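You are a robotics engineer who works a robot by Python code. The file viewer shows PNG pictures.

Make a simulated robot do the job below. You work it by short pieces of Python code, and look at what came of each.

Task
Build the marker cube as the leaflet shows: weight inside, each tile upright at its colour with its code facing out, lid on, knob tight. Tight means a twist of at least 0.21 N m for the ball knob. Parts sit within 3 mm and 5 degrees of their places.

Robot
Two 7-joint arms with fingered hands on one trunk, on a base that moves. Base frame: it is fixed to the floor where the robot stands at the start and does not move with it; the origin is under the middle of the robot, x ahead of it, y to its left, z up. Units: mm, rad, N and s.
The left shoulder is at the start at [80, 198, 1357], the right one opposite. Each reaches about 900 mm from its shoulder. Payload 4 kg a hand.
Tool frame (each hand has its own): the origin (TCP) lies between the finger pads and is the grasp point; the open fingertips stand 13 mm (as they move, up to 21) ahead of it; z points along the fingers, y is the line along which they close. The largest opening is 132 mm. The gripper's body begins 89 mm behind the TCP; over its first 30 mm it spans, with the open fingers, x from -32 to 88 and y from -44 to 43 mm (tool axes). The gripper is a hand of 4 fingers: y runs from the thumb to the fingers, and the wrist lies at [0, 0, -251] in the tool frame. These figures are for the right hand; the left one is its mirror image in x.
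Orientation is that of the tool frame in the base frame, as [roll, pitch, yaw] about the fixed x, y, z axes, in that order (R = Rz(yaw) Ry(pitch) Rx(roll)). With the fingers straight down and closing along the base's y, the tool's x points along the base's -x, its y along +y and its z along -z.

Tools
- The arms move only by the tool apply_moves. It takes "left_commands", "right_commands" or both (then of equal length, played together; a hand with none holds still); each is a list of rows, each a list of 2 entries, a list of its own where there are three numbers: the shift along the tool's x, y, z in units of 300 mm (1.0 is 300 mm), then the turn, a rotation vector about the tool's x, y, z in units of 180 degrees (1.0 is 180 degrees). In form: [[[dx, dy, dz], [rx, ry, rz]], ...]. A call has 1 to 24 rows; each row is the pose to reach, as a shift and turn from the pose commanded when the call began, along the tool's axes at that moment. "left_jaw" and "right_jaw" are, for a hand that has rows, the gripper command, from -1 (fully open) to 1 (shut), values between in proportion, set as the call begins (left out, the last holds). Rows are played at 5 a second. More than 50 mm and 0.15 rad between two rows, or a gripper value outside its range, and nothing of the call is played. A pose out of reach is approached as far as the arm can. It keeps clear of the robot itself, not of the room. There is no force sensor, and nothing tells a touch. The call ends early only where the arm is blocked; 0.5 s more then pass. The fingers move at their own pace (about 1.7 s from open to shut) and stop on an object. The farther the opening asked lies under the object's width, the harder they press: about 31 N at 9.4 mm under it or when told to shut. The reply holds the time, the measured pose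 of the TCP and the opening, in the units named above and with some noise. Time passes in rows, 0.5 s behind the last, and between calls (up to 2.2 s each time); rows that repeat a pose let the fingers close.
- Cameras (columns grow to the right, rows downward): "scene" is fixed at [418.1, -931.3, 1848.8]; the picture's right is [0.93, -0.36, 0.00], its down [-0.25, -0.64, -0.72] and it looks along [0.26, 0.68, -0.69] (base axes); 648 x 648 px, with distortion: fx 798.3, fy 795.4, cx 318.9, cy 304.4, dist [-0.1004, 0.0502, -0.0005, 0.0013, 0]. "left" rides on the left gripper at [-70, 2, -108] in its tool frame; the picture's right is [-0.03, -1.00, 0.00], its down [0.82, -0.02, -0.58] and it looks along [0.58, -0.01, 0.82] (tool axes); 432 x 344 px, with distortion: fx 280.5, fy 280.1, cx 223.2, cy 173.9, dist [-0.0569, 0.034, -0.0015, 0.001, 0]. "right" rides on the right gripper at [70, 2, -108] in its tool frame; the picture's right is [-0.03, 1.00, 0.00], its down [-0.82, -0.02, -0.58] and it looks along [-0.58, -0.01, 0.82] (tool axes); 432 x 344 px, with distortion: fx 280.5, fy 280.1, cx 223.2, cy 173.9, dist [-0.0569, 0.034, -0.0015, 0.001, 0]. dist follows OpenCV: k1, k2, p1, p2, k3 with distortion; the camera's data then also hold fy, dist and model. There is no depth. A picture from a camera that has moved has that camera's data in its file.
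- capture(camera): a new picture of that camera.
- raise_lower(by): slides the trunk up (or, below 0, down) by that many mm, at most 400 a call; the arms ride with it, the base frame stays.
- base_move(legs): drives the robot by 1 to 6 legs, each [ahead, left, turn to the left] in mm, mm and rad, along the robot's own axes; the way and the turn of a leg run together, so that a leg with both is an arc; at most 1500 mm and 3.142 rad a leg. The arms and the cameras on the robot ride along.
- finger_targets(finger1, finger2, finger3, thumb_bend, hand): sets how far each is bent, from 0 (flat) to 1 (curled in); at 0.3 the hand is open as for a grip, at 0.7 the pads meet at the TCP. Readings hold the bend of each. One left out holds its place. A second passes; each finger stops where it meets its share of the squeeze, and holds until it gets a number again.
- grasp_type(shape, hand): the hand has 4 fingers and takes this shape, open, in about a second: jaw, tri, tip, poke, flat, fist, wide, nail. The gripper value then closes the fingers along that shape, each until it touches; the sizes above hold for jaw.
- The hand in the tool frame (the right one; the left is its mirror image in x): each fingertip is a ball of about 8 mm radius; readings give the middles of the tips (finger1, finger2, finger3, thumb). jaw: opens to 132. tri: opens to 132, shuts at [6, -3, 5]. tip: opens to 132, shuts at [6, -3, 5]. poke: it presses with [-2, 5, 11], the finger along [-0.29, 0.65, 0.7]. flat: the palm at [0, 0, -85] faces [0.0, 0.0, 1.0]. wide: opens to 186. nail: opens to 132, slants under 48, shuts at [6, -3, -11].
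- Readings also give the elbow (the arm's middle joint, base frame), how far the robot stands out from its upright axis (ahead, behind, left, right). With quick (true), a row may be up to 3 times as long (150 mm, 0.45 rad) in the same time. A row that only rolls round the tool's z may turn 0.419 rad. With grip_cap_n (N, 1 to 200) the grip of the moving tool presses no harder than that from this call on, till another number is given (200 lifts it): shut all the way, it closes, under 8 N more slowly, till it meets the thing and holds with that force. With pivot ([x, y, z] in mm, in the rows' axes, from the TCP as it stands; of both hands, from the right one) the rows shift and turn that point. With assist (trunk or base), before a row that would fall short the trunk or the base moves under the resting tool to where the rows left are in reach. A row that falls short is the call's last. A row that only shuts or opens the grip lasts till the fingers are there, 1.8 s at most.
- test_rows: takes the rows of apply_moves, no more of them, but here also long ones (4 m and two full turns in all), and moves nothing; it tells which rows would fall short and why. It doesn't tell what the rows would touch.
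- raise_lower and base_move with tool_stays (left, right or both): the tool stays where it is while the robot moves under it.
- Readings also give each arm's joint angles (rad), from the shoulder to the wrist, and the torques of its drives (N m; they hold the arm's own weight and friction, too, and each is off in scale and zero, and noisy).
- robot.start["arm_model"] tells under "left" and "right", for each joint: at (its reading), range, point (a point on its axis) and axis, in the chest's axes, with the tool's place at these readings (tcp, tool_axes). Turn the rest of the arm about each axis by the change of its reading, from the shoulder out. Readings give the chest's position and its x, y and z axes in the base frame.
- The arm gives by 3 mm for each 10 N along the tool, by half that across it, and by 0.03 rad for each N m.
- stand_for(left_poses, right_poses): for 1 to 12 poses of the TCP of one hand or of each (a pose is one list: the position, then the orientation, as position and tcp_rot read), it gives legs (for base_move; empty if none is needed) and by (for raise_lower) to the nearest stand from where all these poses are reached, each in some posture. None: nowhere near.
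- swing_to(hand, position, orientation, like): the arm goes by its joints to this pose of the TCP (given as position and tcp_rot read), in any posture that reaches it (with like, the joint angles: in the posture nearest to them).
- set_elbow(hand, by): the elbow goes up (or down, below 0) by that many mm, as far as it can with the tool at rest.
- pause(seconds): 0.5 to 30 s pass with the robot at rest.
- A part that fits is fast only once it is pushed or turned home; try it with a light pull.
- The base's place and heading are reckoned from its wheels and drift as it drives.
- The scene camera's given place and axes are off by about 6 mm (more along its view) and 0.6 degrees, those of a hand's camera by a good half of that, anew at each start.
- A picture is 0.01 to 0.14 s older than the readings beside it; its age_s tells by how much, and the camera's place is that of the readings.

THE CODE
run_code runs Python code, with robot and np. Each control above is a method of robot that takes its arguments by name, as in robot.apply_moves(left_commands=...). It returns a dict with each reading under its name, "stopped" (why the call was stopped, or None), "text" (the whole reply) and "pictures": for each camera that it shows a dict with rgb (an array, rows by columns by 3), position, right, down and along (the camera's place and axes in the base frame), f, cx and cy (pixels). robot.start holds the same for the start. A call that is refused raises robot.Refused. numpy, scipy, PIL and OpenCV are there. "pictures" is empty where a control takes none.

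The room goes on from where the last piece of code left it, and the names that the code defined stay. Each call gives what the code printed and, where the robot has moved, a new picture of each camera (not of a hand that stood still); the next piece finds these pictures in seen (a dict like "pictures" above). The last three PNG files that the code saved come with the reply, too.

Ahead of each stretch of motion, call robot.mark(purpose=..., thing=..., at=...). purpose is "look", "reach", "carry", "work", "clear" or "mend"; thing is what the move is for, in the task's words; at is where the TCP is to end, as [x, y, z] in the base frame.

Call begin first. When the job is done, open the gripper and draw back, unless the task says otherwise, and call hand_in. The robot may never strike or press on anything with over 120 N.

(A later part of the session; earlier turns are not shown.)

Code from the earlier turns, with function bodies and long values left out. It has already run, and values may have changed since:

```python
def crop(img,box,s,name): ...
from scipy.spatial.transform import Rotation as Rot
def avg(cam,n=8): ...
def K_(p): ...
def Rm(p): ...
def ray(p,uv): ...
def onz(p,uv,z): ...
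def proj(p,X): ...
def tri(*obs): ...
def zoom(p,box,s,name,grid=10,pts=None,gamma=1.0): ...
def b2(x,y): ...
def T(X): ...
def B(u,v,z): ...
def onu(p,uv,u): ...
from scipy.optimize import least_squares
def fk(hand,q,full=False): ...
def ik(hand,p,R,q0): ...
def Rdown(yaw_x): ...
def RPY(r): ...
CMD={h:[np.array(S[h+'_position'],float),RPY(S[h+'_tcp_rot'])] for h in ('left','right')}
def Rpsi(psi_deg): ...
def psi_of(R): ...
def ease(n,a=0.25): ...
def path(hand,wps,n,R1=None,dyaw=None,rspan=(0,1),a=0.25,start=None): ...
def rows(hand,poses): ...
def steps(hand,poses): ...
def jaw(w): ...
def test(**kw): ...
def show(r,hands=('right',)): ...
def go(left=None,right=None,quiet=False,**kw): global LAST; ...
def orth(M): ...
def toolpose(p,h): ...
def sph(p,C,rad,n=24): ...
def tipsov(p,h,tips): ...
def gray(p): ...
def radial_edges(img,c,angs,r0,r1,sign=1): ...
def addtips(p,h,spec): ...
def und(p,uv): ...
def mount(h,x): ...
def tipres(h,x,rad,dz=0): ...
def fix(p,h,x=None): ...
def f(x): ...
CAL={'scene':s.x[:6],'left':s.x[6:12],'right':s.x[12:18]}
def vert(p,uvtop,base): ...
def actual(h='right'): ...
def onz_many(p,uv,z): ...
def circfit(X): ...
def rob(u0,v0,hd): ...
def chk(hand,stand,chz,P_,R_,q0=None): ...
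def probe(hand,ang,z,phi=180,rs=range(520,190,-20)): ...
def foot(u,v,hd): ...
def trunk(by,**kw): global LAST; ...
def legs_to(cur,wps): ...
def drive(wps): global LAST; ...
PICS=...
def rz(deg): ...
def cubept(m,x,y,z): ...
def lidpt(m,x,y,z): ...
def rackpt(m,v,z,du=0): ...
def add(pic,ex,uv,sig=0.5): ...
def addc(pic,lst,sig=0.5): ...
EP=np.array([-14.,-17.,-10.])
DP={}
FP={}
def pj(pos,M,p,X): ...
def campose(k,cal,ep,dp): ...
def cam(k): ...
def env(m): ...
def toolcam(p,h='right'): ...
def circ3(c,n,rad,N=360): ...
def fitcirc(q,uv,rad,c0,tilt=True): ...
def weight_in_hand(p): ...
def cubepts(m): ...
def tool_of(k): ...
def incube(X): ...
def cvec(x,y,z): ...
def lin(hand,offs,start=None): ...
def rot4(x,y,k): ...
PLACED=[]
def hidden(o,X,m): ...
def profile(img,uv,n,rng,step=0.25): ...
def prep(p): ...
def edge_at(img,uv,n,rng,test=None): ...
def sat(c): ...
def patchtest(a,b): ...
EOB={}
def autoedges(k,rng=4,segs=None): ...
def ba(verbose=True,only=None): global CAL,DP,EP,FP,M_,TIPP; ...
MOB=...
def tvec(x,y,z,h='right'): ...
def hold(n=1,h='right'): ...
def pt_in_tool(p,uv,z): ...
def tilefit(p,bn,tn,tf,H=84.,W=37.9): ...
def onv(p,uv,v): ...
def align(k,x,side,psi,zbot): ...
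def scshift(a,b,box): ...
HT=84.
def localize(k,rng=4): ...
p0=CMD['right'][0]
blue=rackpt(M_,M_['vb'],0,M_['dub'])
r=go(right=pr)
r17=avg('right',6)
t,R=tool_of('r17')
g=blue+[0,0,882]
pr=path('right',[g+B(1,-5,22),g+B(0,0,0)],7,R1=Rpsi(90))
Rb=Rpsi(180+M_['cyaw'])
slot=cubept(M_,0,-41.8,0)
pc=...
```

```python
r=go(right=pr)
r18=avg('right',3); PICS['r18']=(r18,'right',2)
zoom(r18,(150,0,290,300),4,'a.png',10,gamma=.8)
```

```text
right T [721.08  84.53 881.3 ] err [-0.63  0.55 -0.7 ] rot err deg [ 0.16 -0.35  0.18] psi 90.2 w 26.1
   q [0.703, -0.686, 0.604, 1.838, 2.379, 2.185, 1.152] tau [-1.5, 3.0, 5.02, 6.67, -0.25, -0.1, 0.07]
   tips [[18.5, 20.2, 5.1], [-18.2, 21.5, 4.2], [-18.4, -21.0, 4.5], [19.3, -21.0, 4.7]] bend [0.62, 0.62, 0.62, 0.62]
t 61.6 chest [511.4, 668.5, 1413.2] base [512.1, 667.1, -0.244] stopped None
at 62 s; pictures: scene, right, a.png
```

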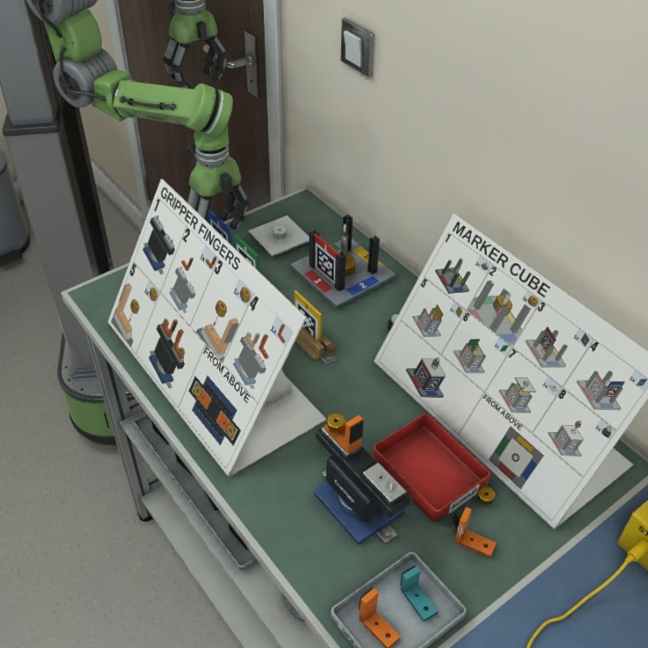

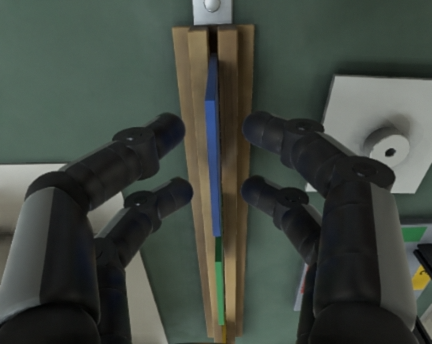

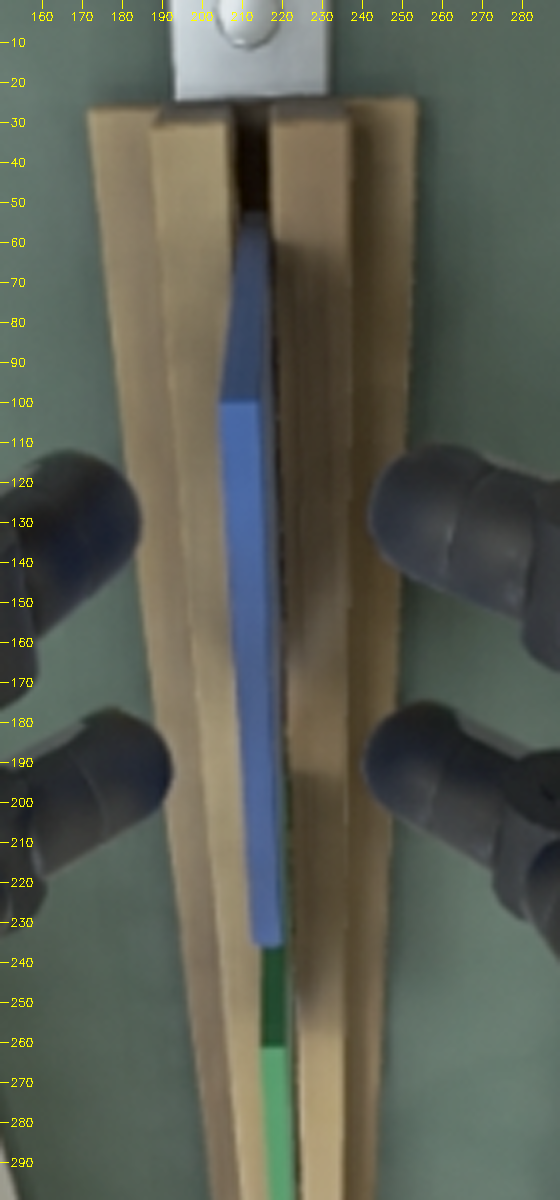

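```python
r=go(right=hold(),right_jaw=1.0,grip_cap_n=20)
r19=avg('right',4)
INRACK=['vg','vy']
def boxd(X,lo,hi): return np.linalg.norm(np.maximum(np.maximum(np.array(lo)-X,X-np.array(hi)),0),axis=1).min()
def clear(poses,pts_tool,skip=0):
    ps=[tuple(CMD['right'])]+list(poses); dense=[]
    for (a,Ra),(b,Rb_) in zip(ps,ps[1:]):
        for k in (0.5,1): dense.append((a+(b-a)*k,Ra@Rot.from_rotvec(k*Rot.from_matrix(Ra.T@Rb_).as_rotvec()).as_matrix()))
    cu,cv=M_['cu'],M_['cv']; out={}
    ob={'cube':((cu-48,cv-48,800),(cu+48,cv+48,894.5)),'rod':((cu-5,cv-5,800),(cu+5,cv+5,920.5)),'lid':((793,5,800),(896,107,824)),'Gleaf':((540,-385,800),(600,40,1075)),'wall':((1000,-900,0),(1100,900,2000))}
    for k in INRACK: ob[k]=((718,M_[k]-38,800),(725,M_[k]+38,889))
    for n,(lo,hi) in ob.items():
        out[n]=round(min(boxd(np.array([T(x) for x in pts_tool@R.T+p]),lo,hi) for p,R in dense[2*skip:]),1)
    return out
TILE=np.array([[x,0,z] for x in np.linspace(-38,38,9) for z in (-6,35,78)])
g=CMD['right'][0]
pc=path('right',[g+[0,0,26],g+B(14,-6,48),B(775,20,975),B(812,-85,998),slot+cvec(-28,0,992),slot+[0,0,982]],20,R1=Rb,dyaw=90,rspan=(0.28,0.97),a=0.3)
print(clear(pc,TILE)); test(right=pc); print([np.round(T(p[0])) for p in pc])
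zoom(r19,(150,0,290,300),4,'a.png',10,gamma=.8)
```

```text
right T [721.08  84.53 881.3 ] err [-0.63  0.55 -0.7 ] rot err deg [ 0.16 -0.35  0.18] psi 90.2 w 0.0
   q [0.703, -0.686, 0.604, 1.84, 2.381, 2.185, 1.152] tau [-1.4, 3.32, 4.82, 6.6, -0.23, -0.15, 0.06]
   tips [[18.3, 6.5, 5.2], [-18.1, 7.8, 5.5], [-17.8, -8.6, 4.9], [18.5, -7.9, 5.0]] bend [0.71, 0.7, 0.7, 0.69]
t 63.1 chest [511.4, 668.5, 1413.2] base [512.1, 667.1, -0.244] stopped None
{'cube': np.float64(9.5), 'rod': np.float64(29.6), 'lid': np.float64(62.2), 'Gleaf': np.float64(121.8), 'wall': np.float64(78.6), 'vg': np.float64(18.8), 'vy': np.float64(98.1)}
right max step [24.33  0.13]
every row is in reach
right fingertips at the last pose, as now bent (base frame): [[872.0, 96.0, 977.0], [906.0, 106.0, 976.0], [910.0, 92.0, 977.0], [874.0, 82.0, 977.0]]
[array([722.,  84., 886.]), array([722.,  84., 893.]), array([722.,  84., 905.]), array([727.,  82., 920.]), array([740.,  75., 935.]), array([752.,  62., 950.]), array([762.,  44., 963.]), array([773.,  25., 973.]), array([782.,   4., 981.]), array([789., -19., 988.]), array([796., -41., 993.]), array([803., -64., 997.]), array([813., -87., 998.]), array([ 823., -109.,  997.]), array([ 834., -130.,  996.]), array([ 847., -145.,  993.]), array([ 863., -151.,  990.]), array([ 873., -151.,  986.]), array([ 880., -150.,  984.]), array([ 883., -149.,  982.])]
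at 63 s; pictures: scene, right, a.png
```

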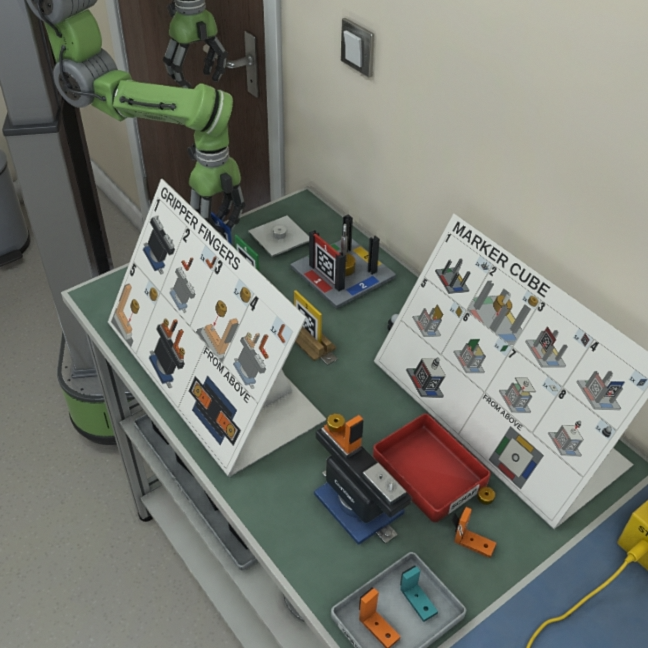

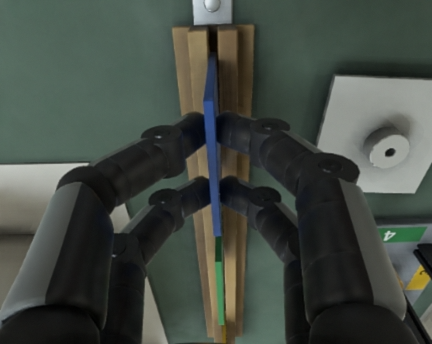

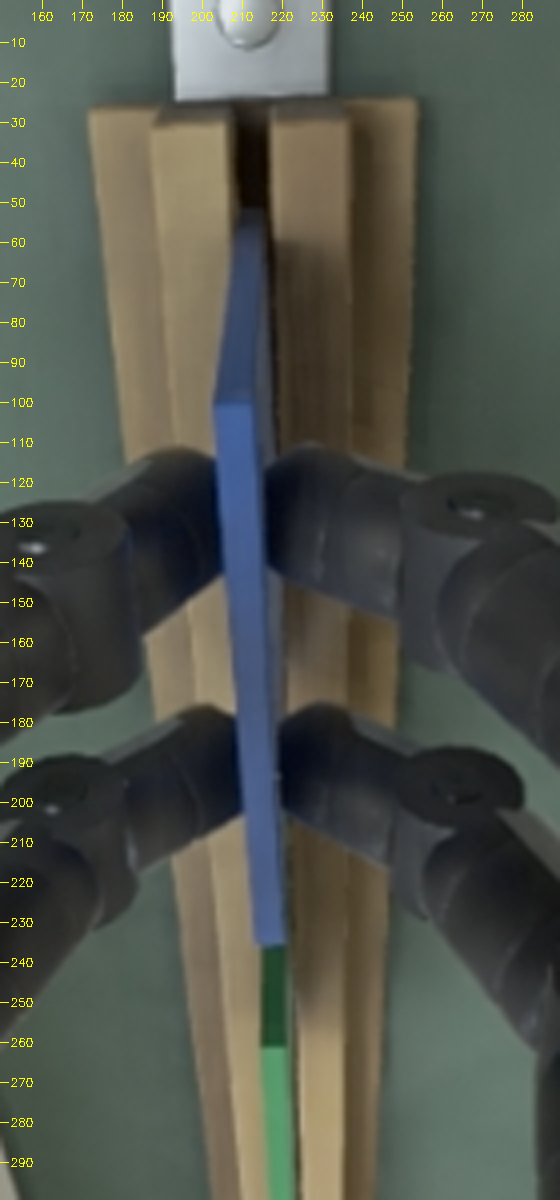

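```python
robot.mark(purpose='carry',thing='blue tile',at=(slot+[0,0,887]).tolist())
r=go(right=pc)
r20=avg('right',8); PICS['r20']=(r20,'right',2); localize('r20',6)
def postpts(m): return [cubept(m,sx*a,sy*b,m['zq']) for sx in (1,-1) for sy in (1,-1) for a in (m['so'],m['se']) for b in (m['so'],m['se'])]
zoom(r20,(80,0,400,260),4,'a.png',10,gamma=.6,pts=proj(cam('r20'),cubepts(M_)+postpts(M_)))
zoom(r20,(180,10,260,120),10,'b.png',5,gamma=.55)
zoom(r20,(196,215,236,250),14,'c.png',5,gamma=.6)
```

```text
right T [ 881.99 -150.48  982.1 ] err [-1.46 -1.15  0.1 ] rot err deg [-0.17  0.07 -0.24] psi -180.1 w 0.1
   q [0.56, 0.192, 0.869, 0.756, 2.309, 2.281, -0.332] tau [-1.26, 14.52, 10.69, 6.97, -0.4, -0.02, -0.01]
   tips [[18.3, 6.5, 5.2], [-17.5, 6.0, 5.6], [-17.1, -7.1, 5.0], [19.1, -8.1, 4.3]] bend [0.71, 0.71, 0.7, 0.69]
t 68.1 chest [512.5, 666.2, 1412.1] base [512.1, 667.1, -0.244] stopped None
r20 edges 32 median err px 0.12 dp [-0.36  0.33 -1.29 -0.01  0.04  0.09]
at 68 s; pictures: scene, right, a.png, b.png, c.png
```

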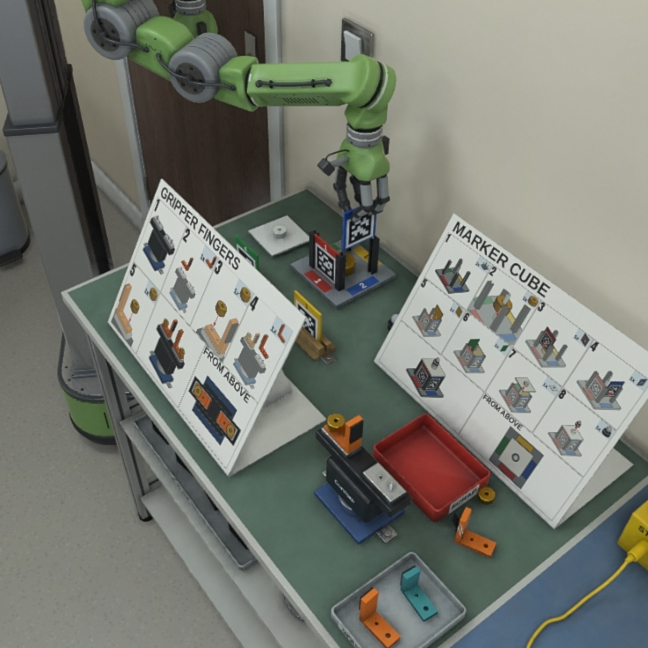

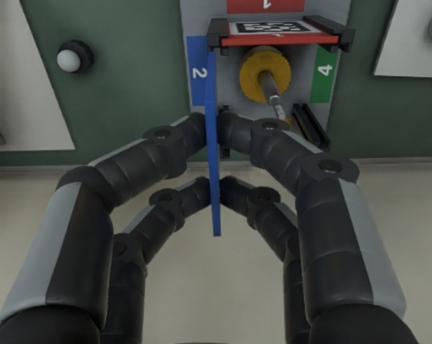

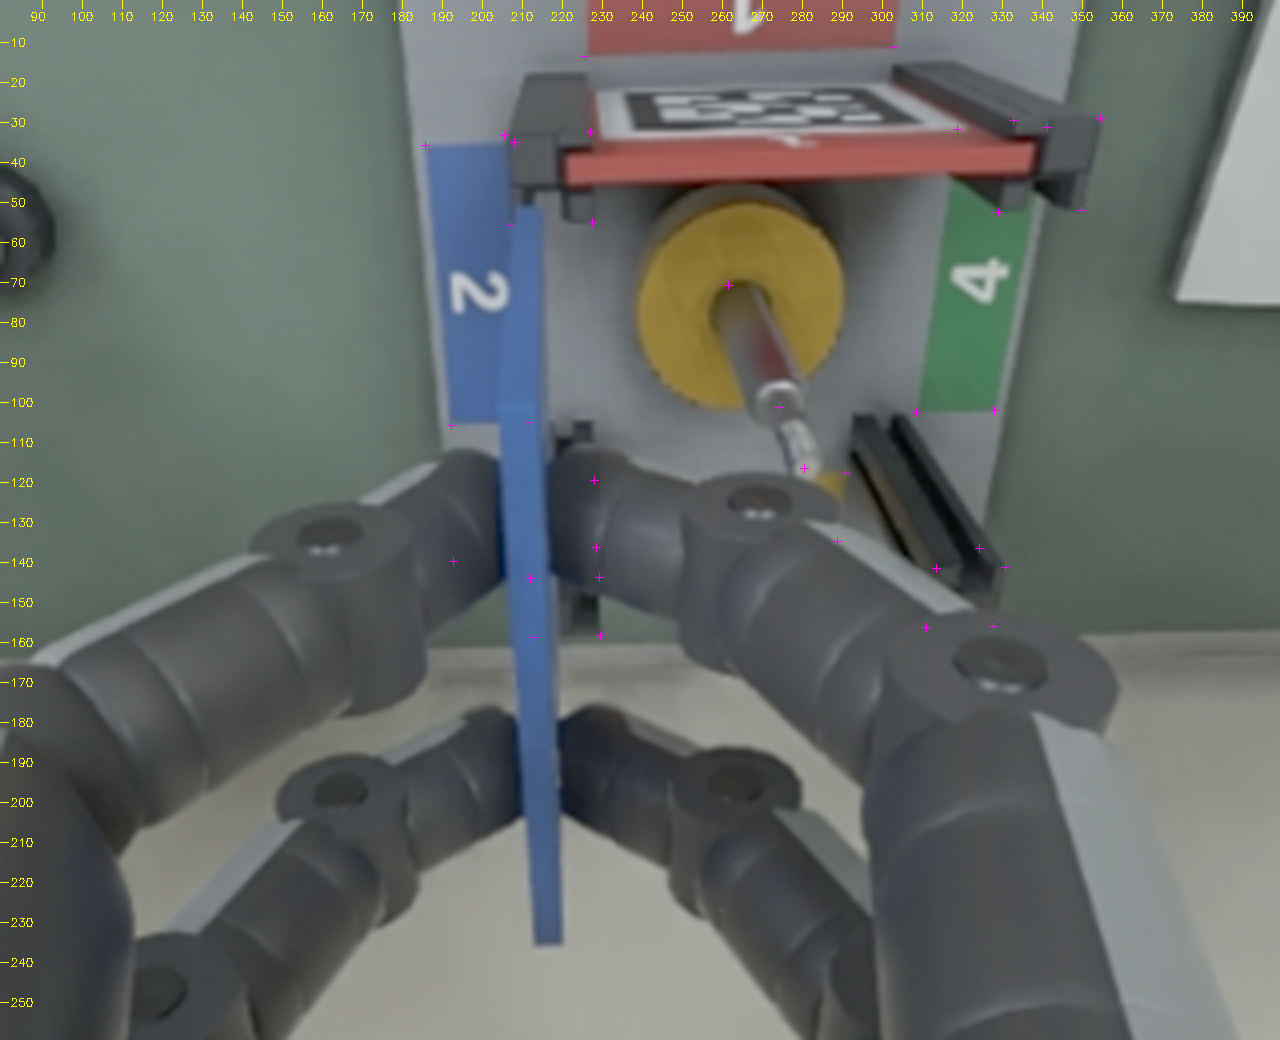

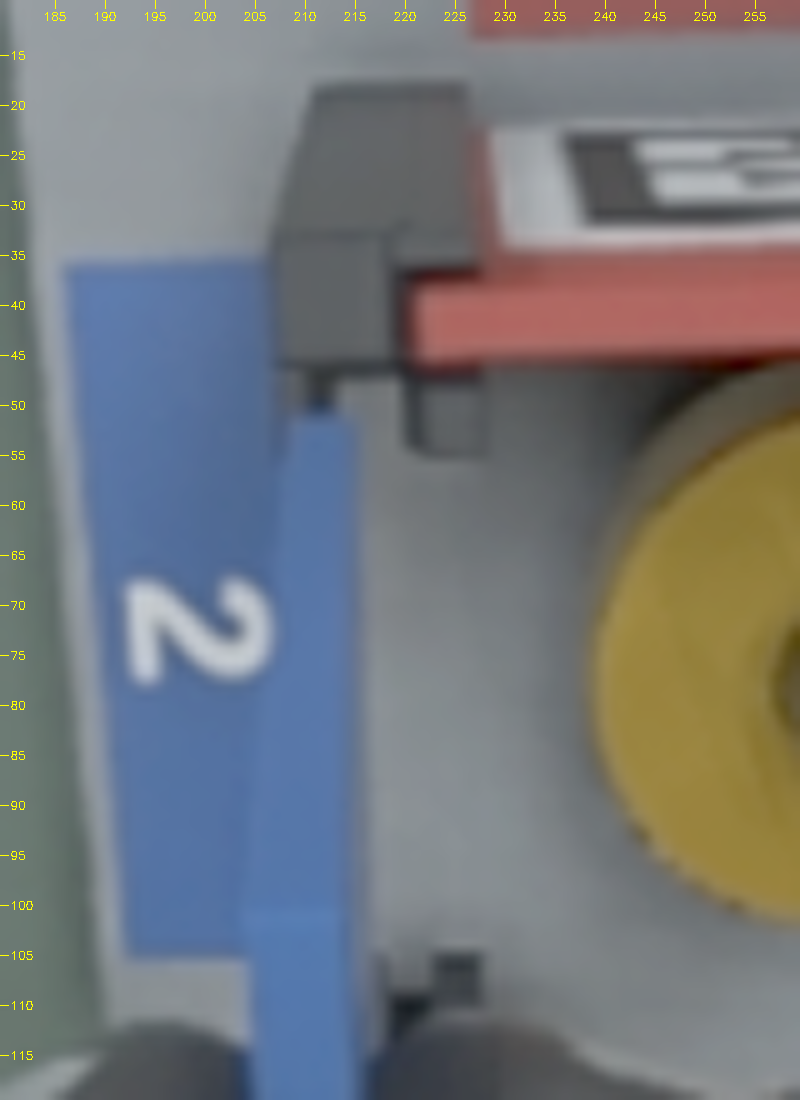

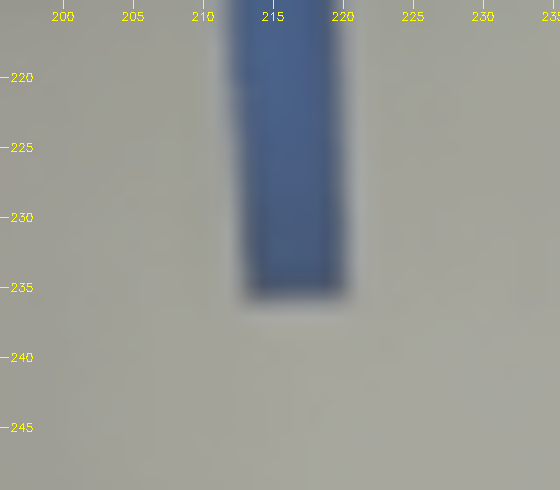

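```python
addc('r20',[('-so,-so,zq',(206.4,33)),('-se,-se,zq',(228.2,55.3)),('-sb,-sb,zq',(219.3,46.8)),('-so,so,zq',(354.3,28.8)),('-se,so,zq',(350,52))],0.6); localize('r20')
x,pts=tilefit(r20,(211.7,51.0),(208.7,100.3),(216.6,236.2),HT,38.0); t,R=tool_of('r20'); print(x,[incube(t+R@a) for a in pts])
x19,pts19=tilefit(r19,(211.6,51.6),(207.9,100),(217,235.8),HT,38.0); print(x19)
pd,Rd=align('r20',x,3,180,898)
```

```text
r20 edges 32 median err px 0.17 dp [-0.34  0.2  -1.12  0.2   0.15  0.11]
[-0.68 -0.49 -7.69  0.99  0.36 -0.04] [array([-39.23, -44.09, 906.06]), array([-38.49, -42.4 , 990.04]), array([ 37.51, -42.72, 989.38]), array([ 36.77, -44.4 , 905.4 ])]
[-0.83 -0.56 -7.13  0.83  0.12 -0.45]
shift [ 0.56  0.91 -7.7 ] turn [ 1.24 -0.17  0.23]
at 68 s; pictures: none, as the robot has not moved
```

```python
r=go(right=path('right',[pd],3,R1=Rd))
r21=avg('right',8); PICS['r21']=(r21,'right',2); localize('r21'); t,R=tool_of('r21'); print([incube(t+R@a) for a in pts]); pd,Rd=align('r21',x,3,180,898)
q=cam('r21')
zoom(r21,(180,10,260,120),10,'a.png',5,gamma=.55,pts=proj(q,postpts(M_)+[t+R@a for a in pts]))
```

```text
right T [ 883.57 -148.54  974.1 ] err [-0.43 -0.12 -0.2 ] rot err deg [-0.09  0.02 -0.12] psi -179.8 w 0.1
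   q [0.567, 0.209, 0.836, 0.745, 2.34, 2.264, -0.328] tau [-1.55, 14.97, 10.54, 6.88, -0.29, -0.11, 0.02]
   tips [[18.3, 6.5, 5.2], [-17.5, 6.0, 5.6], [-17.1, -7.1, 5.0], [19.1, -8.1, 4.3]] bend [0.71, 0.71, 0.7, 0.69]
t 69.0 chest [512.4, 666.2, 1412.1] base [512.1, 667.1, -0.244] stopped None
r21 edges 33 median err px 0.14 dp [-0.24  0.65 -1.09  0.07  0.01 -0.21]
[array([-37.43, -41.82, 896.28]), array([-37.61, -42.05, 980.28]), array([ 38.39, -41.89, 980.44]), array([ 38.57, -41.66, 896.44])]
shift [-0.41  0.15  1.64] turn [-0.18  0.07 -0.12]
at 69 s; pictures: scene, right, a.png
```

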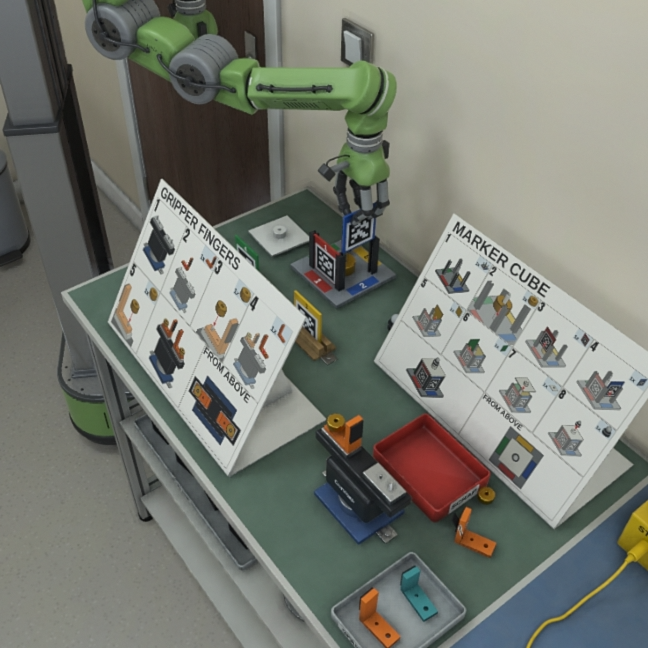

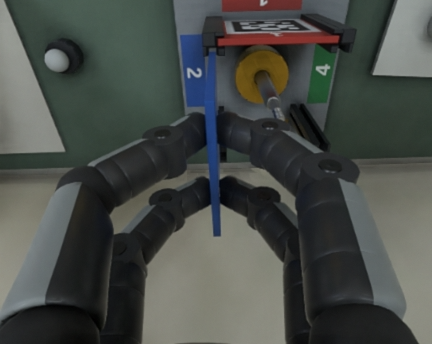

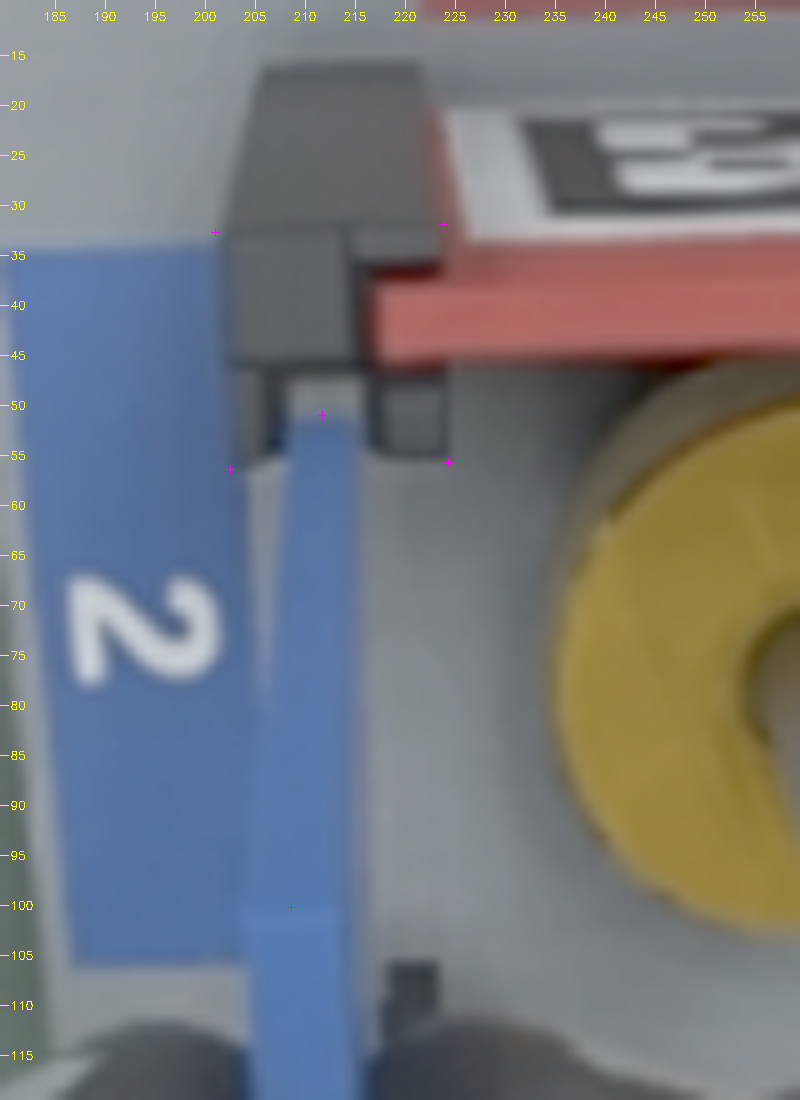

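```python
def topshift(a,b):
    # how far the tile's far top end moved in the hand picture (px)
    out=[]
    for p in (a,b):
        e=edge_at(prep(p),np.array(TF,float),np.array([0,1.]),7); out.append(e[1] if e is not None else np.nan)
    return out[1]-out[0]
def insert(k,pd,zbot,ref):
    d=pd-CMD['right'][0]; d[2]=0; p0=CMD['right'][0]+d; total=zbot-M_['zp']+1.0
    r=go(right=lin('right',[d+[0,0,-z] for z in (1,3.5,6.5,10,14,19,24)]),quiet=True)
    p=avg('right',2); dz=np.mean([r['right_position'][2],toolpose(p,'right')[0][2]])-CMD['right'][0][2]; sh=topshift(ref,p); print('z err',dz,'slip px',sh,r['right_joint torques'])
    if dz<3.0 and abs(sh)<2.5 and not r['stopped']:
        r=go(right=path('right',[p0+[0,0,-total]],9,a=0.35))
    return r
TF=(216.6,236.2)
r=insert('r21',pd,896.4,r21)
r22=avg('right',4); PICS['r22']=(r22,'right',2); localize('r22'); t,R=tool_of('r22'); print([incube(t+R@a) for a in pts],'slip',topshift(r21,r22))
zoom(r22,(110,20,330,270),5,'a.png',10,gamma=.55,pts=proj(cam('r22'),postpts(M_)))
```

```text
z err 0.06501322701763002 slip px 0.161519882190305 [-1.58, 15.04, 10.36, 6.47, -0.28, -0.13, 0.07]
right T [ 882.76 -148.83  887.4 ] err [-0.84 -0.56  0.21] rot err deg [-0.09  0.02 -0.24] psi -179.9 w 0.1
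   q [0.567, 0.284, 0.576, 0.731, 2.517, 1.958, -0.154] tau [-1.71, 14.75, 10.23, 6.85, -0.23, -0.1, 0.02]
   tips [[18.3, 6.5, 5.2], [-17.5, 6.0, 5.6], [-17.1, -7.1, 5.0], [19.1, -8.1, 4.3]] bend [0.71, 0.71, 0.7, 0.69]
t 73.0 chest [512.5, 666.1, 1412.1] base [512.1, 667.1, -0.244] stopped None
r22 edges 40 median err px 0.13 dp [ 0.09  0.13 -0.45  0.07 -0.09  0.09]
[array([-37.66, -41.32, 809.24]), array([-37.64, -41.5 , 893.24]), array([ 38.36, -41.43, 893.22]), array([ 38.34, -41.24, 809.22])] slip 0.66675300344167
at 73 s; pictures: scene, right, a.png
```

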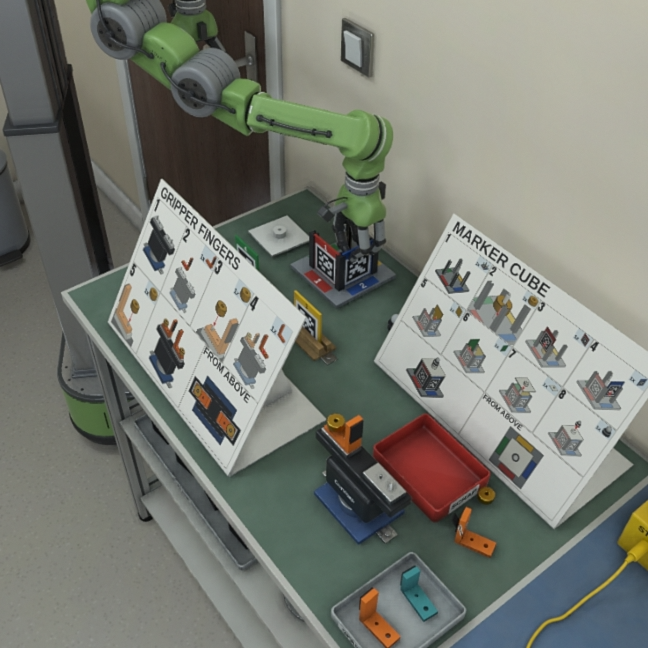

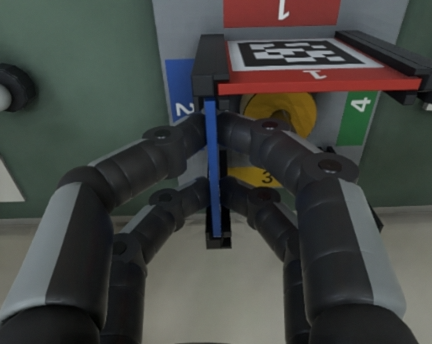

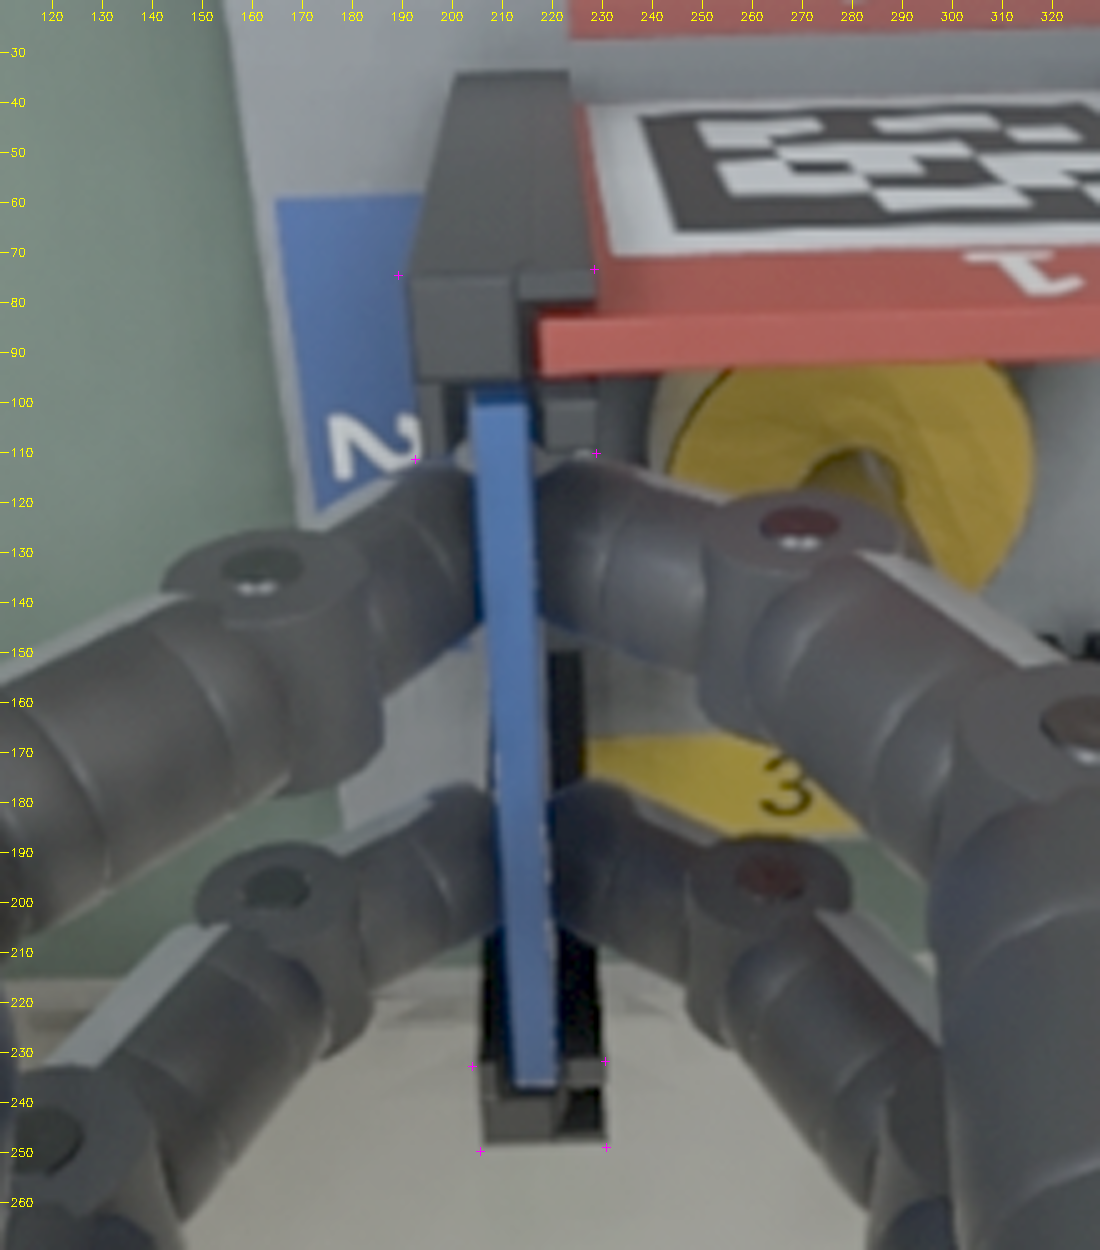

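```python
p0=CMD['right'][0]
robot.mark(purpose='clear',thing='blue tile',at=(p0+[0,0,35]).tolist())
r=go(right=hold(),right_jaw=jaw(26),quiet=True); print(r['right_gripper_width']); PLACED.append(3)
yel=rackpt(M_,M_['vy'],0,M_['duy'])
HANDP=np.array([[x,y,z] for x in (-27,-10,10,27) for y,z in ((-29,13),(29,13),(-13,13),(13,13),(-50,-25),(50,-25),(-58,-45),(58,-45))],float)
pr=path('right',[p0+[0,0,28],p0+B(-14,-12,46),yel+B(25,3,926),yel+B(0.7,0.3,911)],16,R1=Rpsi(90),dyaw=-90,rspan=(0.2,1),a=0.3)
print(clear(pr,HANDP,4)); test(right=pr); print([np.round(T(p[0])) for p in pr])
```

```text
26.9
{'cube': np.float64(20.3), 'rod': np.float64(14.1), 'lid': np.float64(157.3), 'Gleaf': np.float64(64.0), 'wall': np.float64(92.2), 'vg': np.float64(125.3), 'vy': np.float64(12.0)}
right max step [18.2   0.14]
every row is in reach
right fingertips at the last pose, as now bent (base frame): [[766.0, 17.0, 906.0], [776.0, -18.0, 906.0], [736.0, -29.0, 906.0], [726.0, 6.0, 906.0]]
[array([ 884., -148.,  891.]), array([ 884., -148.,  897.]), array([ 884., -148.,  908.]), array([ 881., -150.,  922.]), array([ 871., -159.,  933.]), array([ 855., -169.,  933.]), array([ 839., -177.,  933.]), array([ 822., -184.,  932.]), array([ 805., -190.,  931.]), array([ 788., -196.,  930.]), array([ 770., -201.,  929.]), array([ 753., -205.,  927.]), array([ 739., -207.,  923.]), array([ 730., -208.,  917.]), array([ 725., -209.,  913.]), array([ 722., -209.,  911.])]
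at 74 s; pictures: scene, right
```

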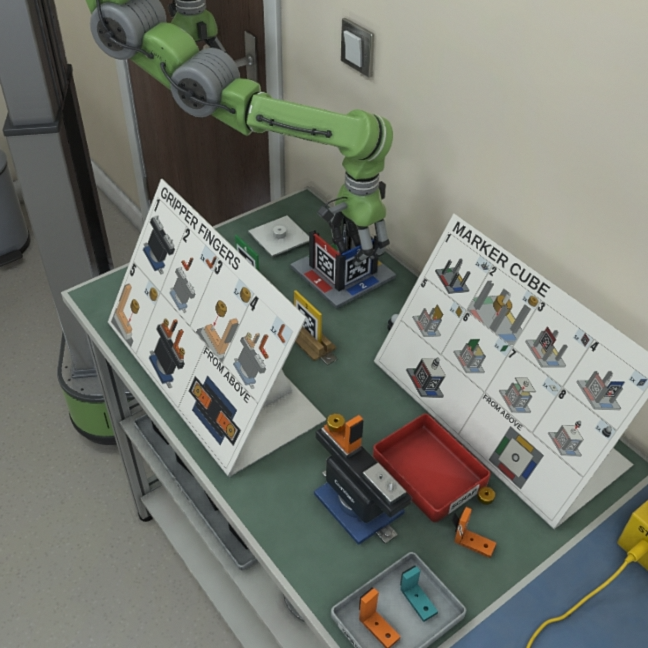

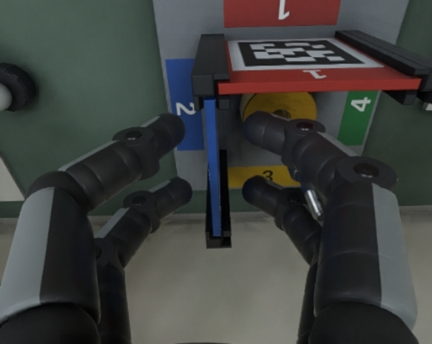

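```python
robot.mark(purpose='reach',thing='yellow tile',at=(yel+[0,0,882]).tolist())
r=go(right=pr)
r23=avg('right',6); PICS['r23']=(r23,'right',2)
zoom(r23,(0,0,432,344),3,'a.png',20,gamma=.7,pts=proj(cam('r23'),[rackpt(M_,M_[k]+s*M_['tw'],M_['zt']) for k in ('vy',) for s in (1,-1)]+cubepts(M_)+[FP['ball']]))
zoom(r23,(190,30,250,215),6,'b.png',5,gamma=.7)
```

```text
right T [ 720.77 -209.25  911.3 ] err [-1.19 -0.39  0.3 ] rot err deg [-0.06  0.02  0.13] psi 90.1 w 27.3
   q [0.904, 0.314, 0.501, 0.864, 2.445, 2.063, 1.023] tau [-1.82, 15.69, 9.58, 6.31, -0.32, -0.03, 0.07]
   tips [[17.3, 21.2, 5.3], [-17.5, 20.7, 5.3], [-17.7, -20.8, 5.2], [19.2, -21.1, 4.5]] bend [0.62, 0.62, 0.62, 0.62]
t 78.1 chest [512.0, 665.3, 1415.1] base [512.1, 667.1, -0.244] stopped None
at 78 s; pictures: scene, right, a.png, b.png
```

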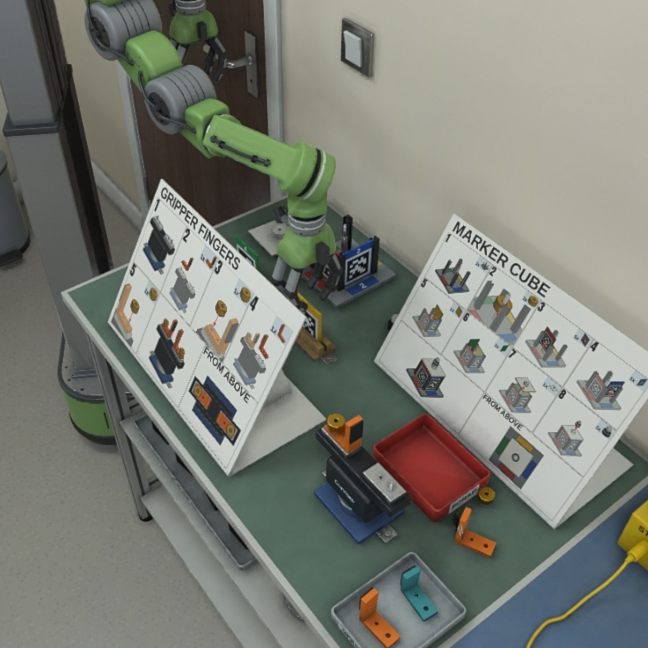

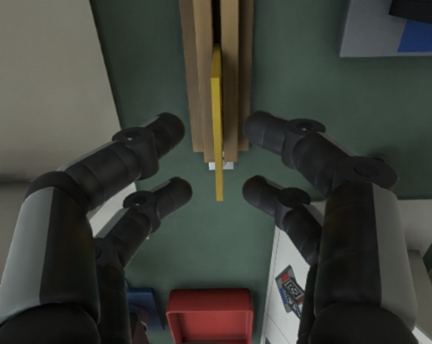

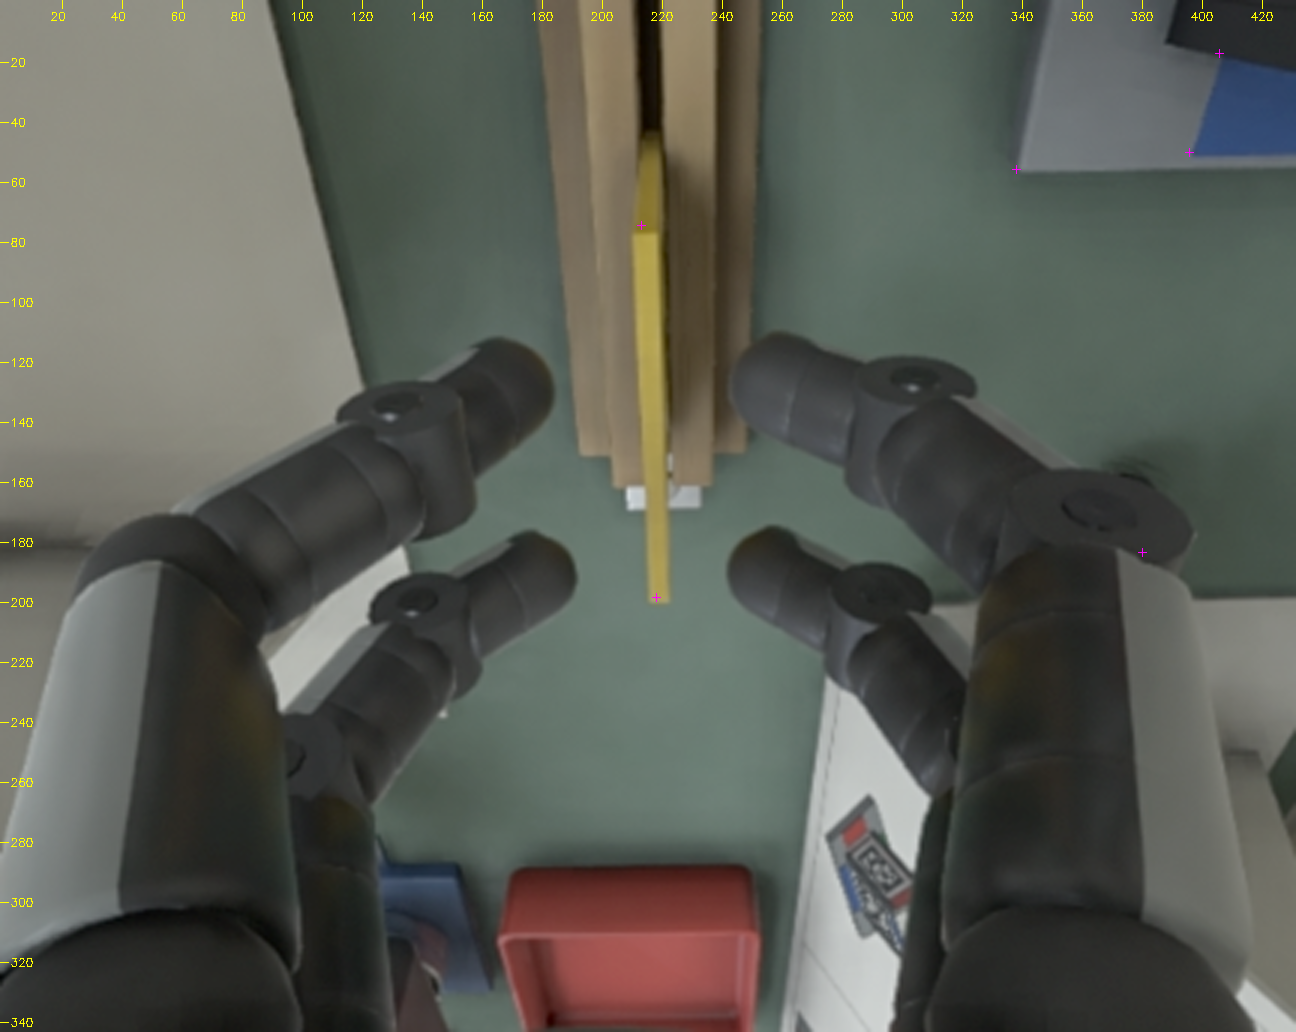

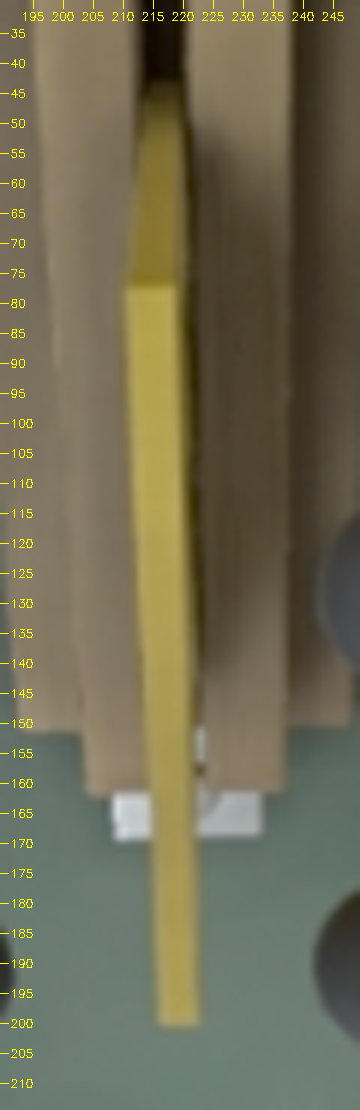

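```python
def topedge(p,near,far):
    q=toolcam(p); f=lambda z: np.linalg.norm(onz(q,near,z)-onz(q,far,z))-76.0
    from scipy.optimize import brentq
    z=brentq(f,-40,80); a,b=onz(q,near,z),onz(q,far,z); print('top edge',a,b); return (a+b)/2
c=topedge(r23,(214.5,77),(219.2,200.2))
p0=CMD['right'][0]
r=go(right=path('right',[p0+tvec(c[0],c[1]-0.3,8),p0+tvec(c[0],c[1]-0.3,c[2]+7)],5),quiet=True)
p=robot.capture(camera='right')['pictures']['right']; print(r['right_position'][2]-CMD['right'][0][2],r['right_gripper_width'])
zoom(p,(150,0,290,300),3,'b.png',10,gamma=.8)
if abs(r['right_position'][2]-CMD['right'][0][2])<2.8:
    r=go(right=hold(),right_jaw=1.0,grip_cap_n=20)
r24=avg('right',4); zoom(r24,(150,0,290,300),4,'a.png',10,gamma=.8)
INRACK=['vg']; g=CMD['right'][0]; slot=cubept(M_,41.8,0,0); Ry=Rpsi(270+M_['cyaw'])
pc=path('right',[g+[0,0,27],g+B(18,2,62),B(805,-195,1000),B(890,-165,1012),slot+cvec(0,-18,998),slot+[0,0,983]],24,R1=Ry,dyaw=180,rspan=(0.17,0.97),a=0.2)
print(clear(pc,TILE)); test(right=pc); print([np.round(T(p[0])) for p in pc])
```

```text
top edge [37.26  0.99 22.23] [-38.74   0.69  22.23]
0.832651254321604 27.3
right T [ 719.51 -210.04  881.8 ] err [-2.99 -0.44  0.03] rot err deg [-0.01  0.03  0.13] psi 90.1 w 0.6
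   q [0.904, 0.354, 0.415, 0.829, 2.508, 1.948, 1.086] tau [-1.64, 15.37, 9.91, 6.92, -0.3, -0.1, 0.02]
   tips [[17.5, 7.9, 3.7], [-18.1, 7.1, 5.0], [-18.0, -6.1, 5.1], [18.9, -5.5, 3.7]] bend [0.7, 0.7, 0.71, 0.71]
t 81.3 chest [512.1, 665.2, 1415.1] base [512.1, 667.1, -0.244] stopped None
{'cube': np.float64(10.5), 'rod': np.float64(36.8), 'lid': np.float64(113.8), 'Gleaf': np.float64(122.5), 'wall': np.float64(62.5), 'vg': np.float64(118.4)}
right max step [16.38  0.18]
right hand would fall short: row 24 (row 24: joint 7 at its end (1 is at the shoulder); short by 2.0 mm and 1.169 rad; another posture of the arm reaches the last pose; with assist the robot looks for a place from which the rows are in reach)
right fingertips at the last pose, as now bent (base frame): [[917.0, 127.0, 979.0], [908.0, 162.0, 978.0], [920.0, 165.0, 978.0], [930.0, 130.0, 979.0]]
[array([ 722., -210.,  885.]), array([ 722., -210.,  891.]), array([ 722., -210.,  900.]), array([ 723., -210.,  914.]), array([ 730., -209.,  929.]), array([ 739., -208.,  942.]), array([ 749., -206.,  955.]), array([ 760., -205.,  967.]), array([ 771., -203.,  979.]), array([ 784., -200.,  989.]), array([ 797., -197.,  997.]), array([ 813., -193., 1002.]), array([ 828., -189., 1005.]), array([ 844., -185., 1008.]), array([ 859., -180., 1010.]), array([ 874., -174., 1011.]), array([ 889., -166., 1012.]), array([ 901., -156., 1011.]), array([ 913., -145., 1007.]), array([ 922., -133., 1002.]), array([ 926., -121.,  995.]), array([ 926., -114.,  989.]), array([ 926., -110.,  985.]), array([ 925., -107.,  983.])]
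at 81 s; pictures: scene, right, b.png, a.png
```

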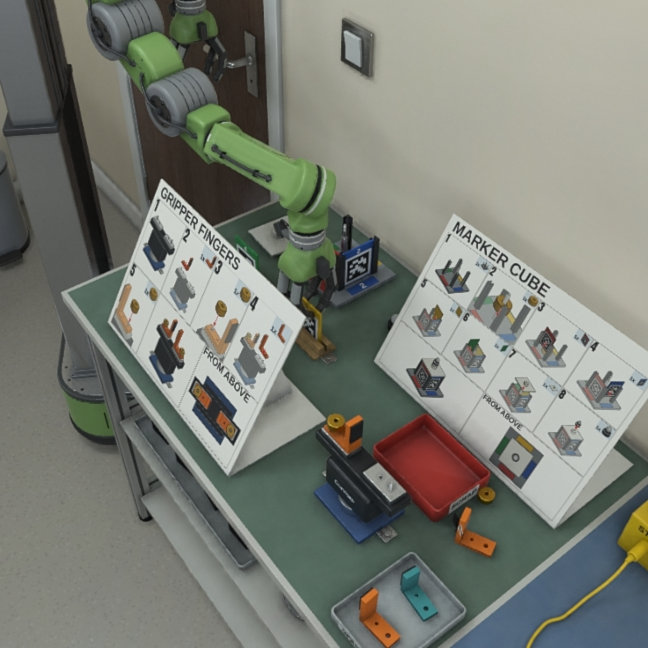

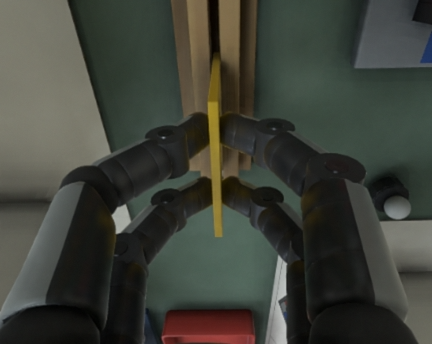

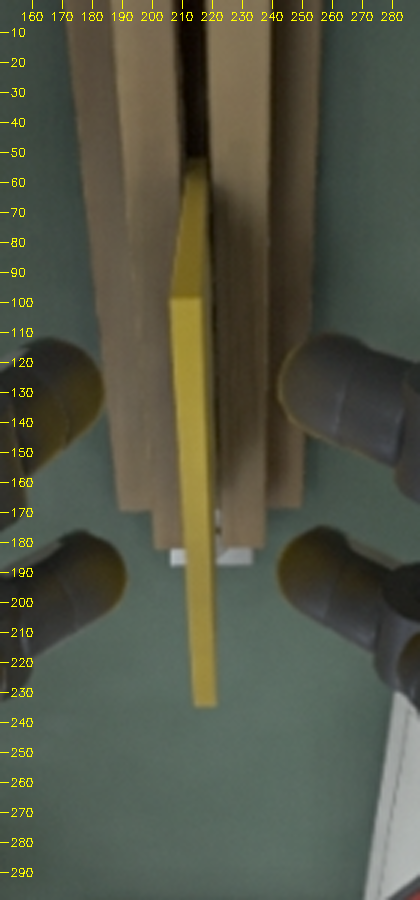

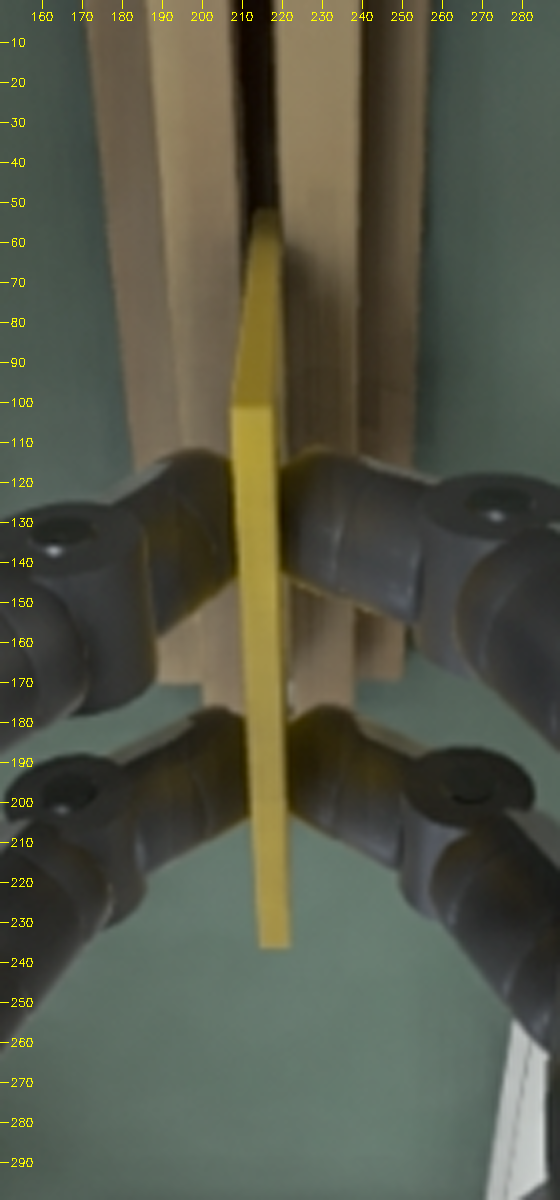

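```python
def rows(hand,poses):
    p0,R0=CMD[hand]; out=[]; prev=np.zeros(3)
    for p,R in poses:
        w=Rot.from_matrix(R0.T@R).as_rotvec(); a=np.linalg.norm(w)
        if a>1e-6:
            w2=w*(a-2*np.pi)/a
            if np.linalg.norm(w2-prev)<np.linalg.norm(w-prev): w=w2
        prev=w; out.append([(R0.T@(p-p0)/300).tolist(),(w/np.pi).tolist()])
    return out
test(right=pc)
robot.mark(purpose='carry',thing='yellow tile',at=(slot+[0,0,887]).tolist())
ok='every row is in reach' in robot.test_rows(right_commands=rows('right',pc))['text']
if ok:
    try: r=go(right=pc)
    except robot.Refused as e: print('refused',e)
```

```text
right max step [16.38  0.18]
every row is in reach
right fingertips at the last pose, as now bent (base frame): [[917.0, 127.0, 979.0], [908.0, 162.0, 978.0], [920.0, 165.0, 978.0], [930.0, 130.0, 979.0]]
refused row 7 steps farther than a row can; nothing moved
at 81 s; pictures: scene
```

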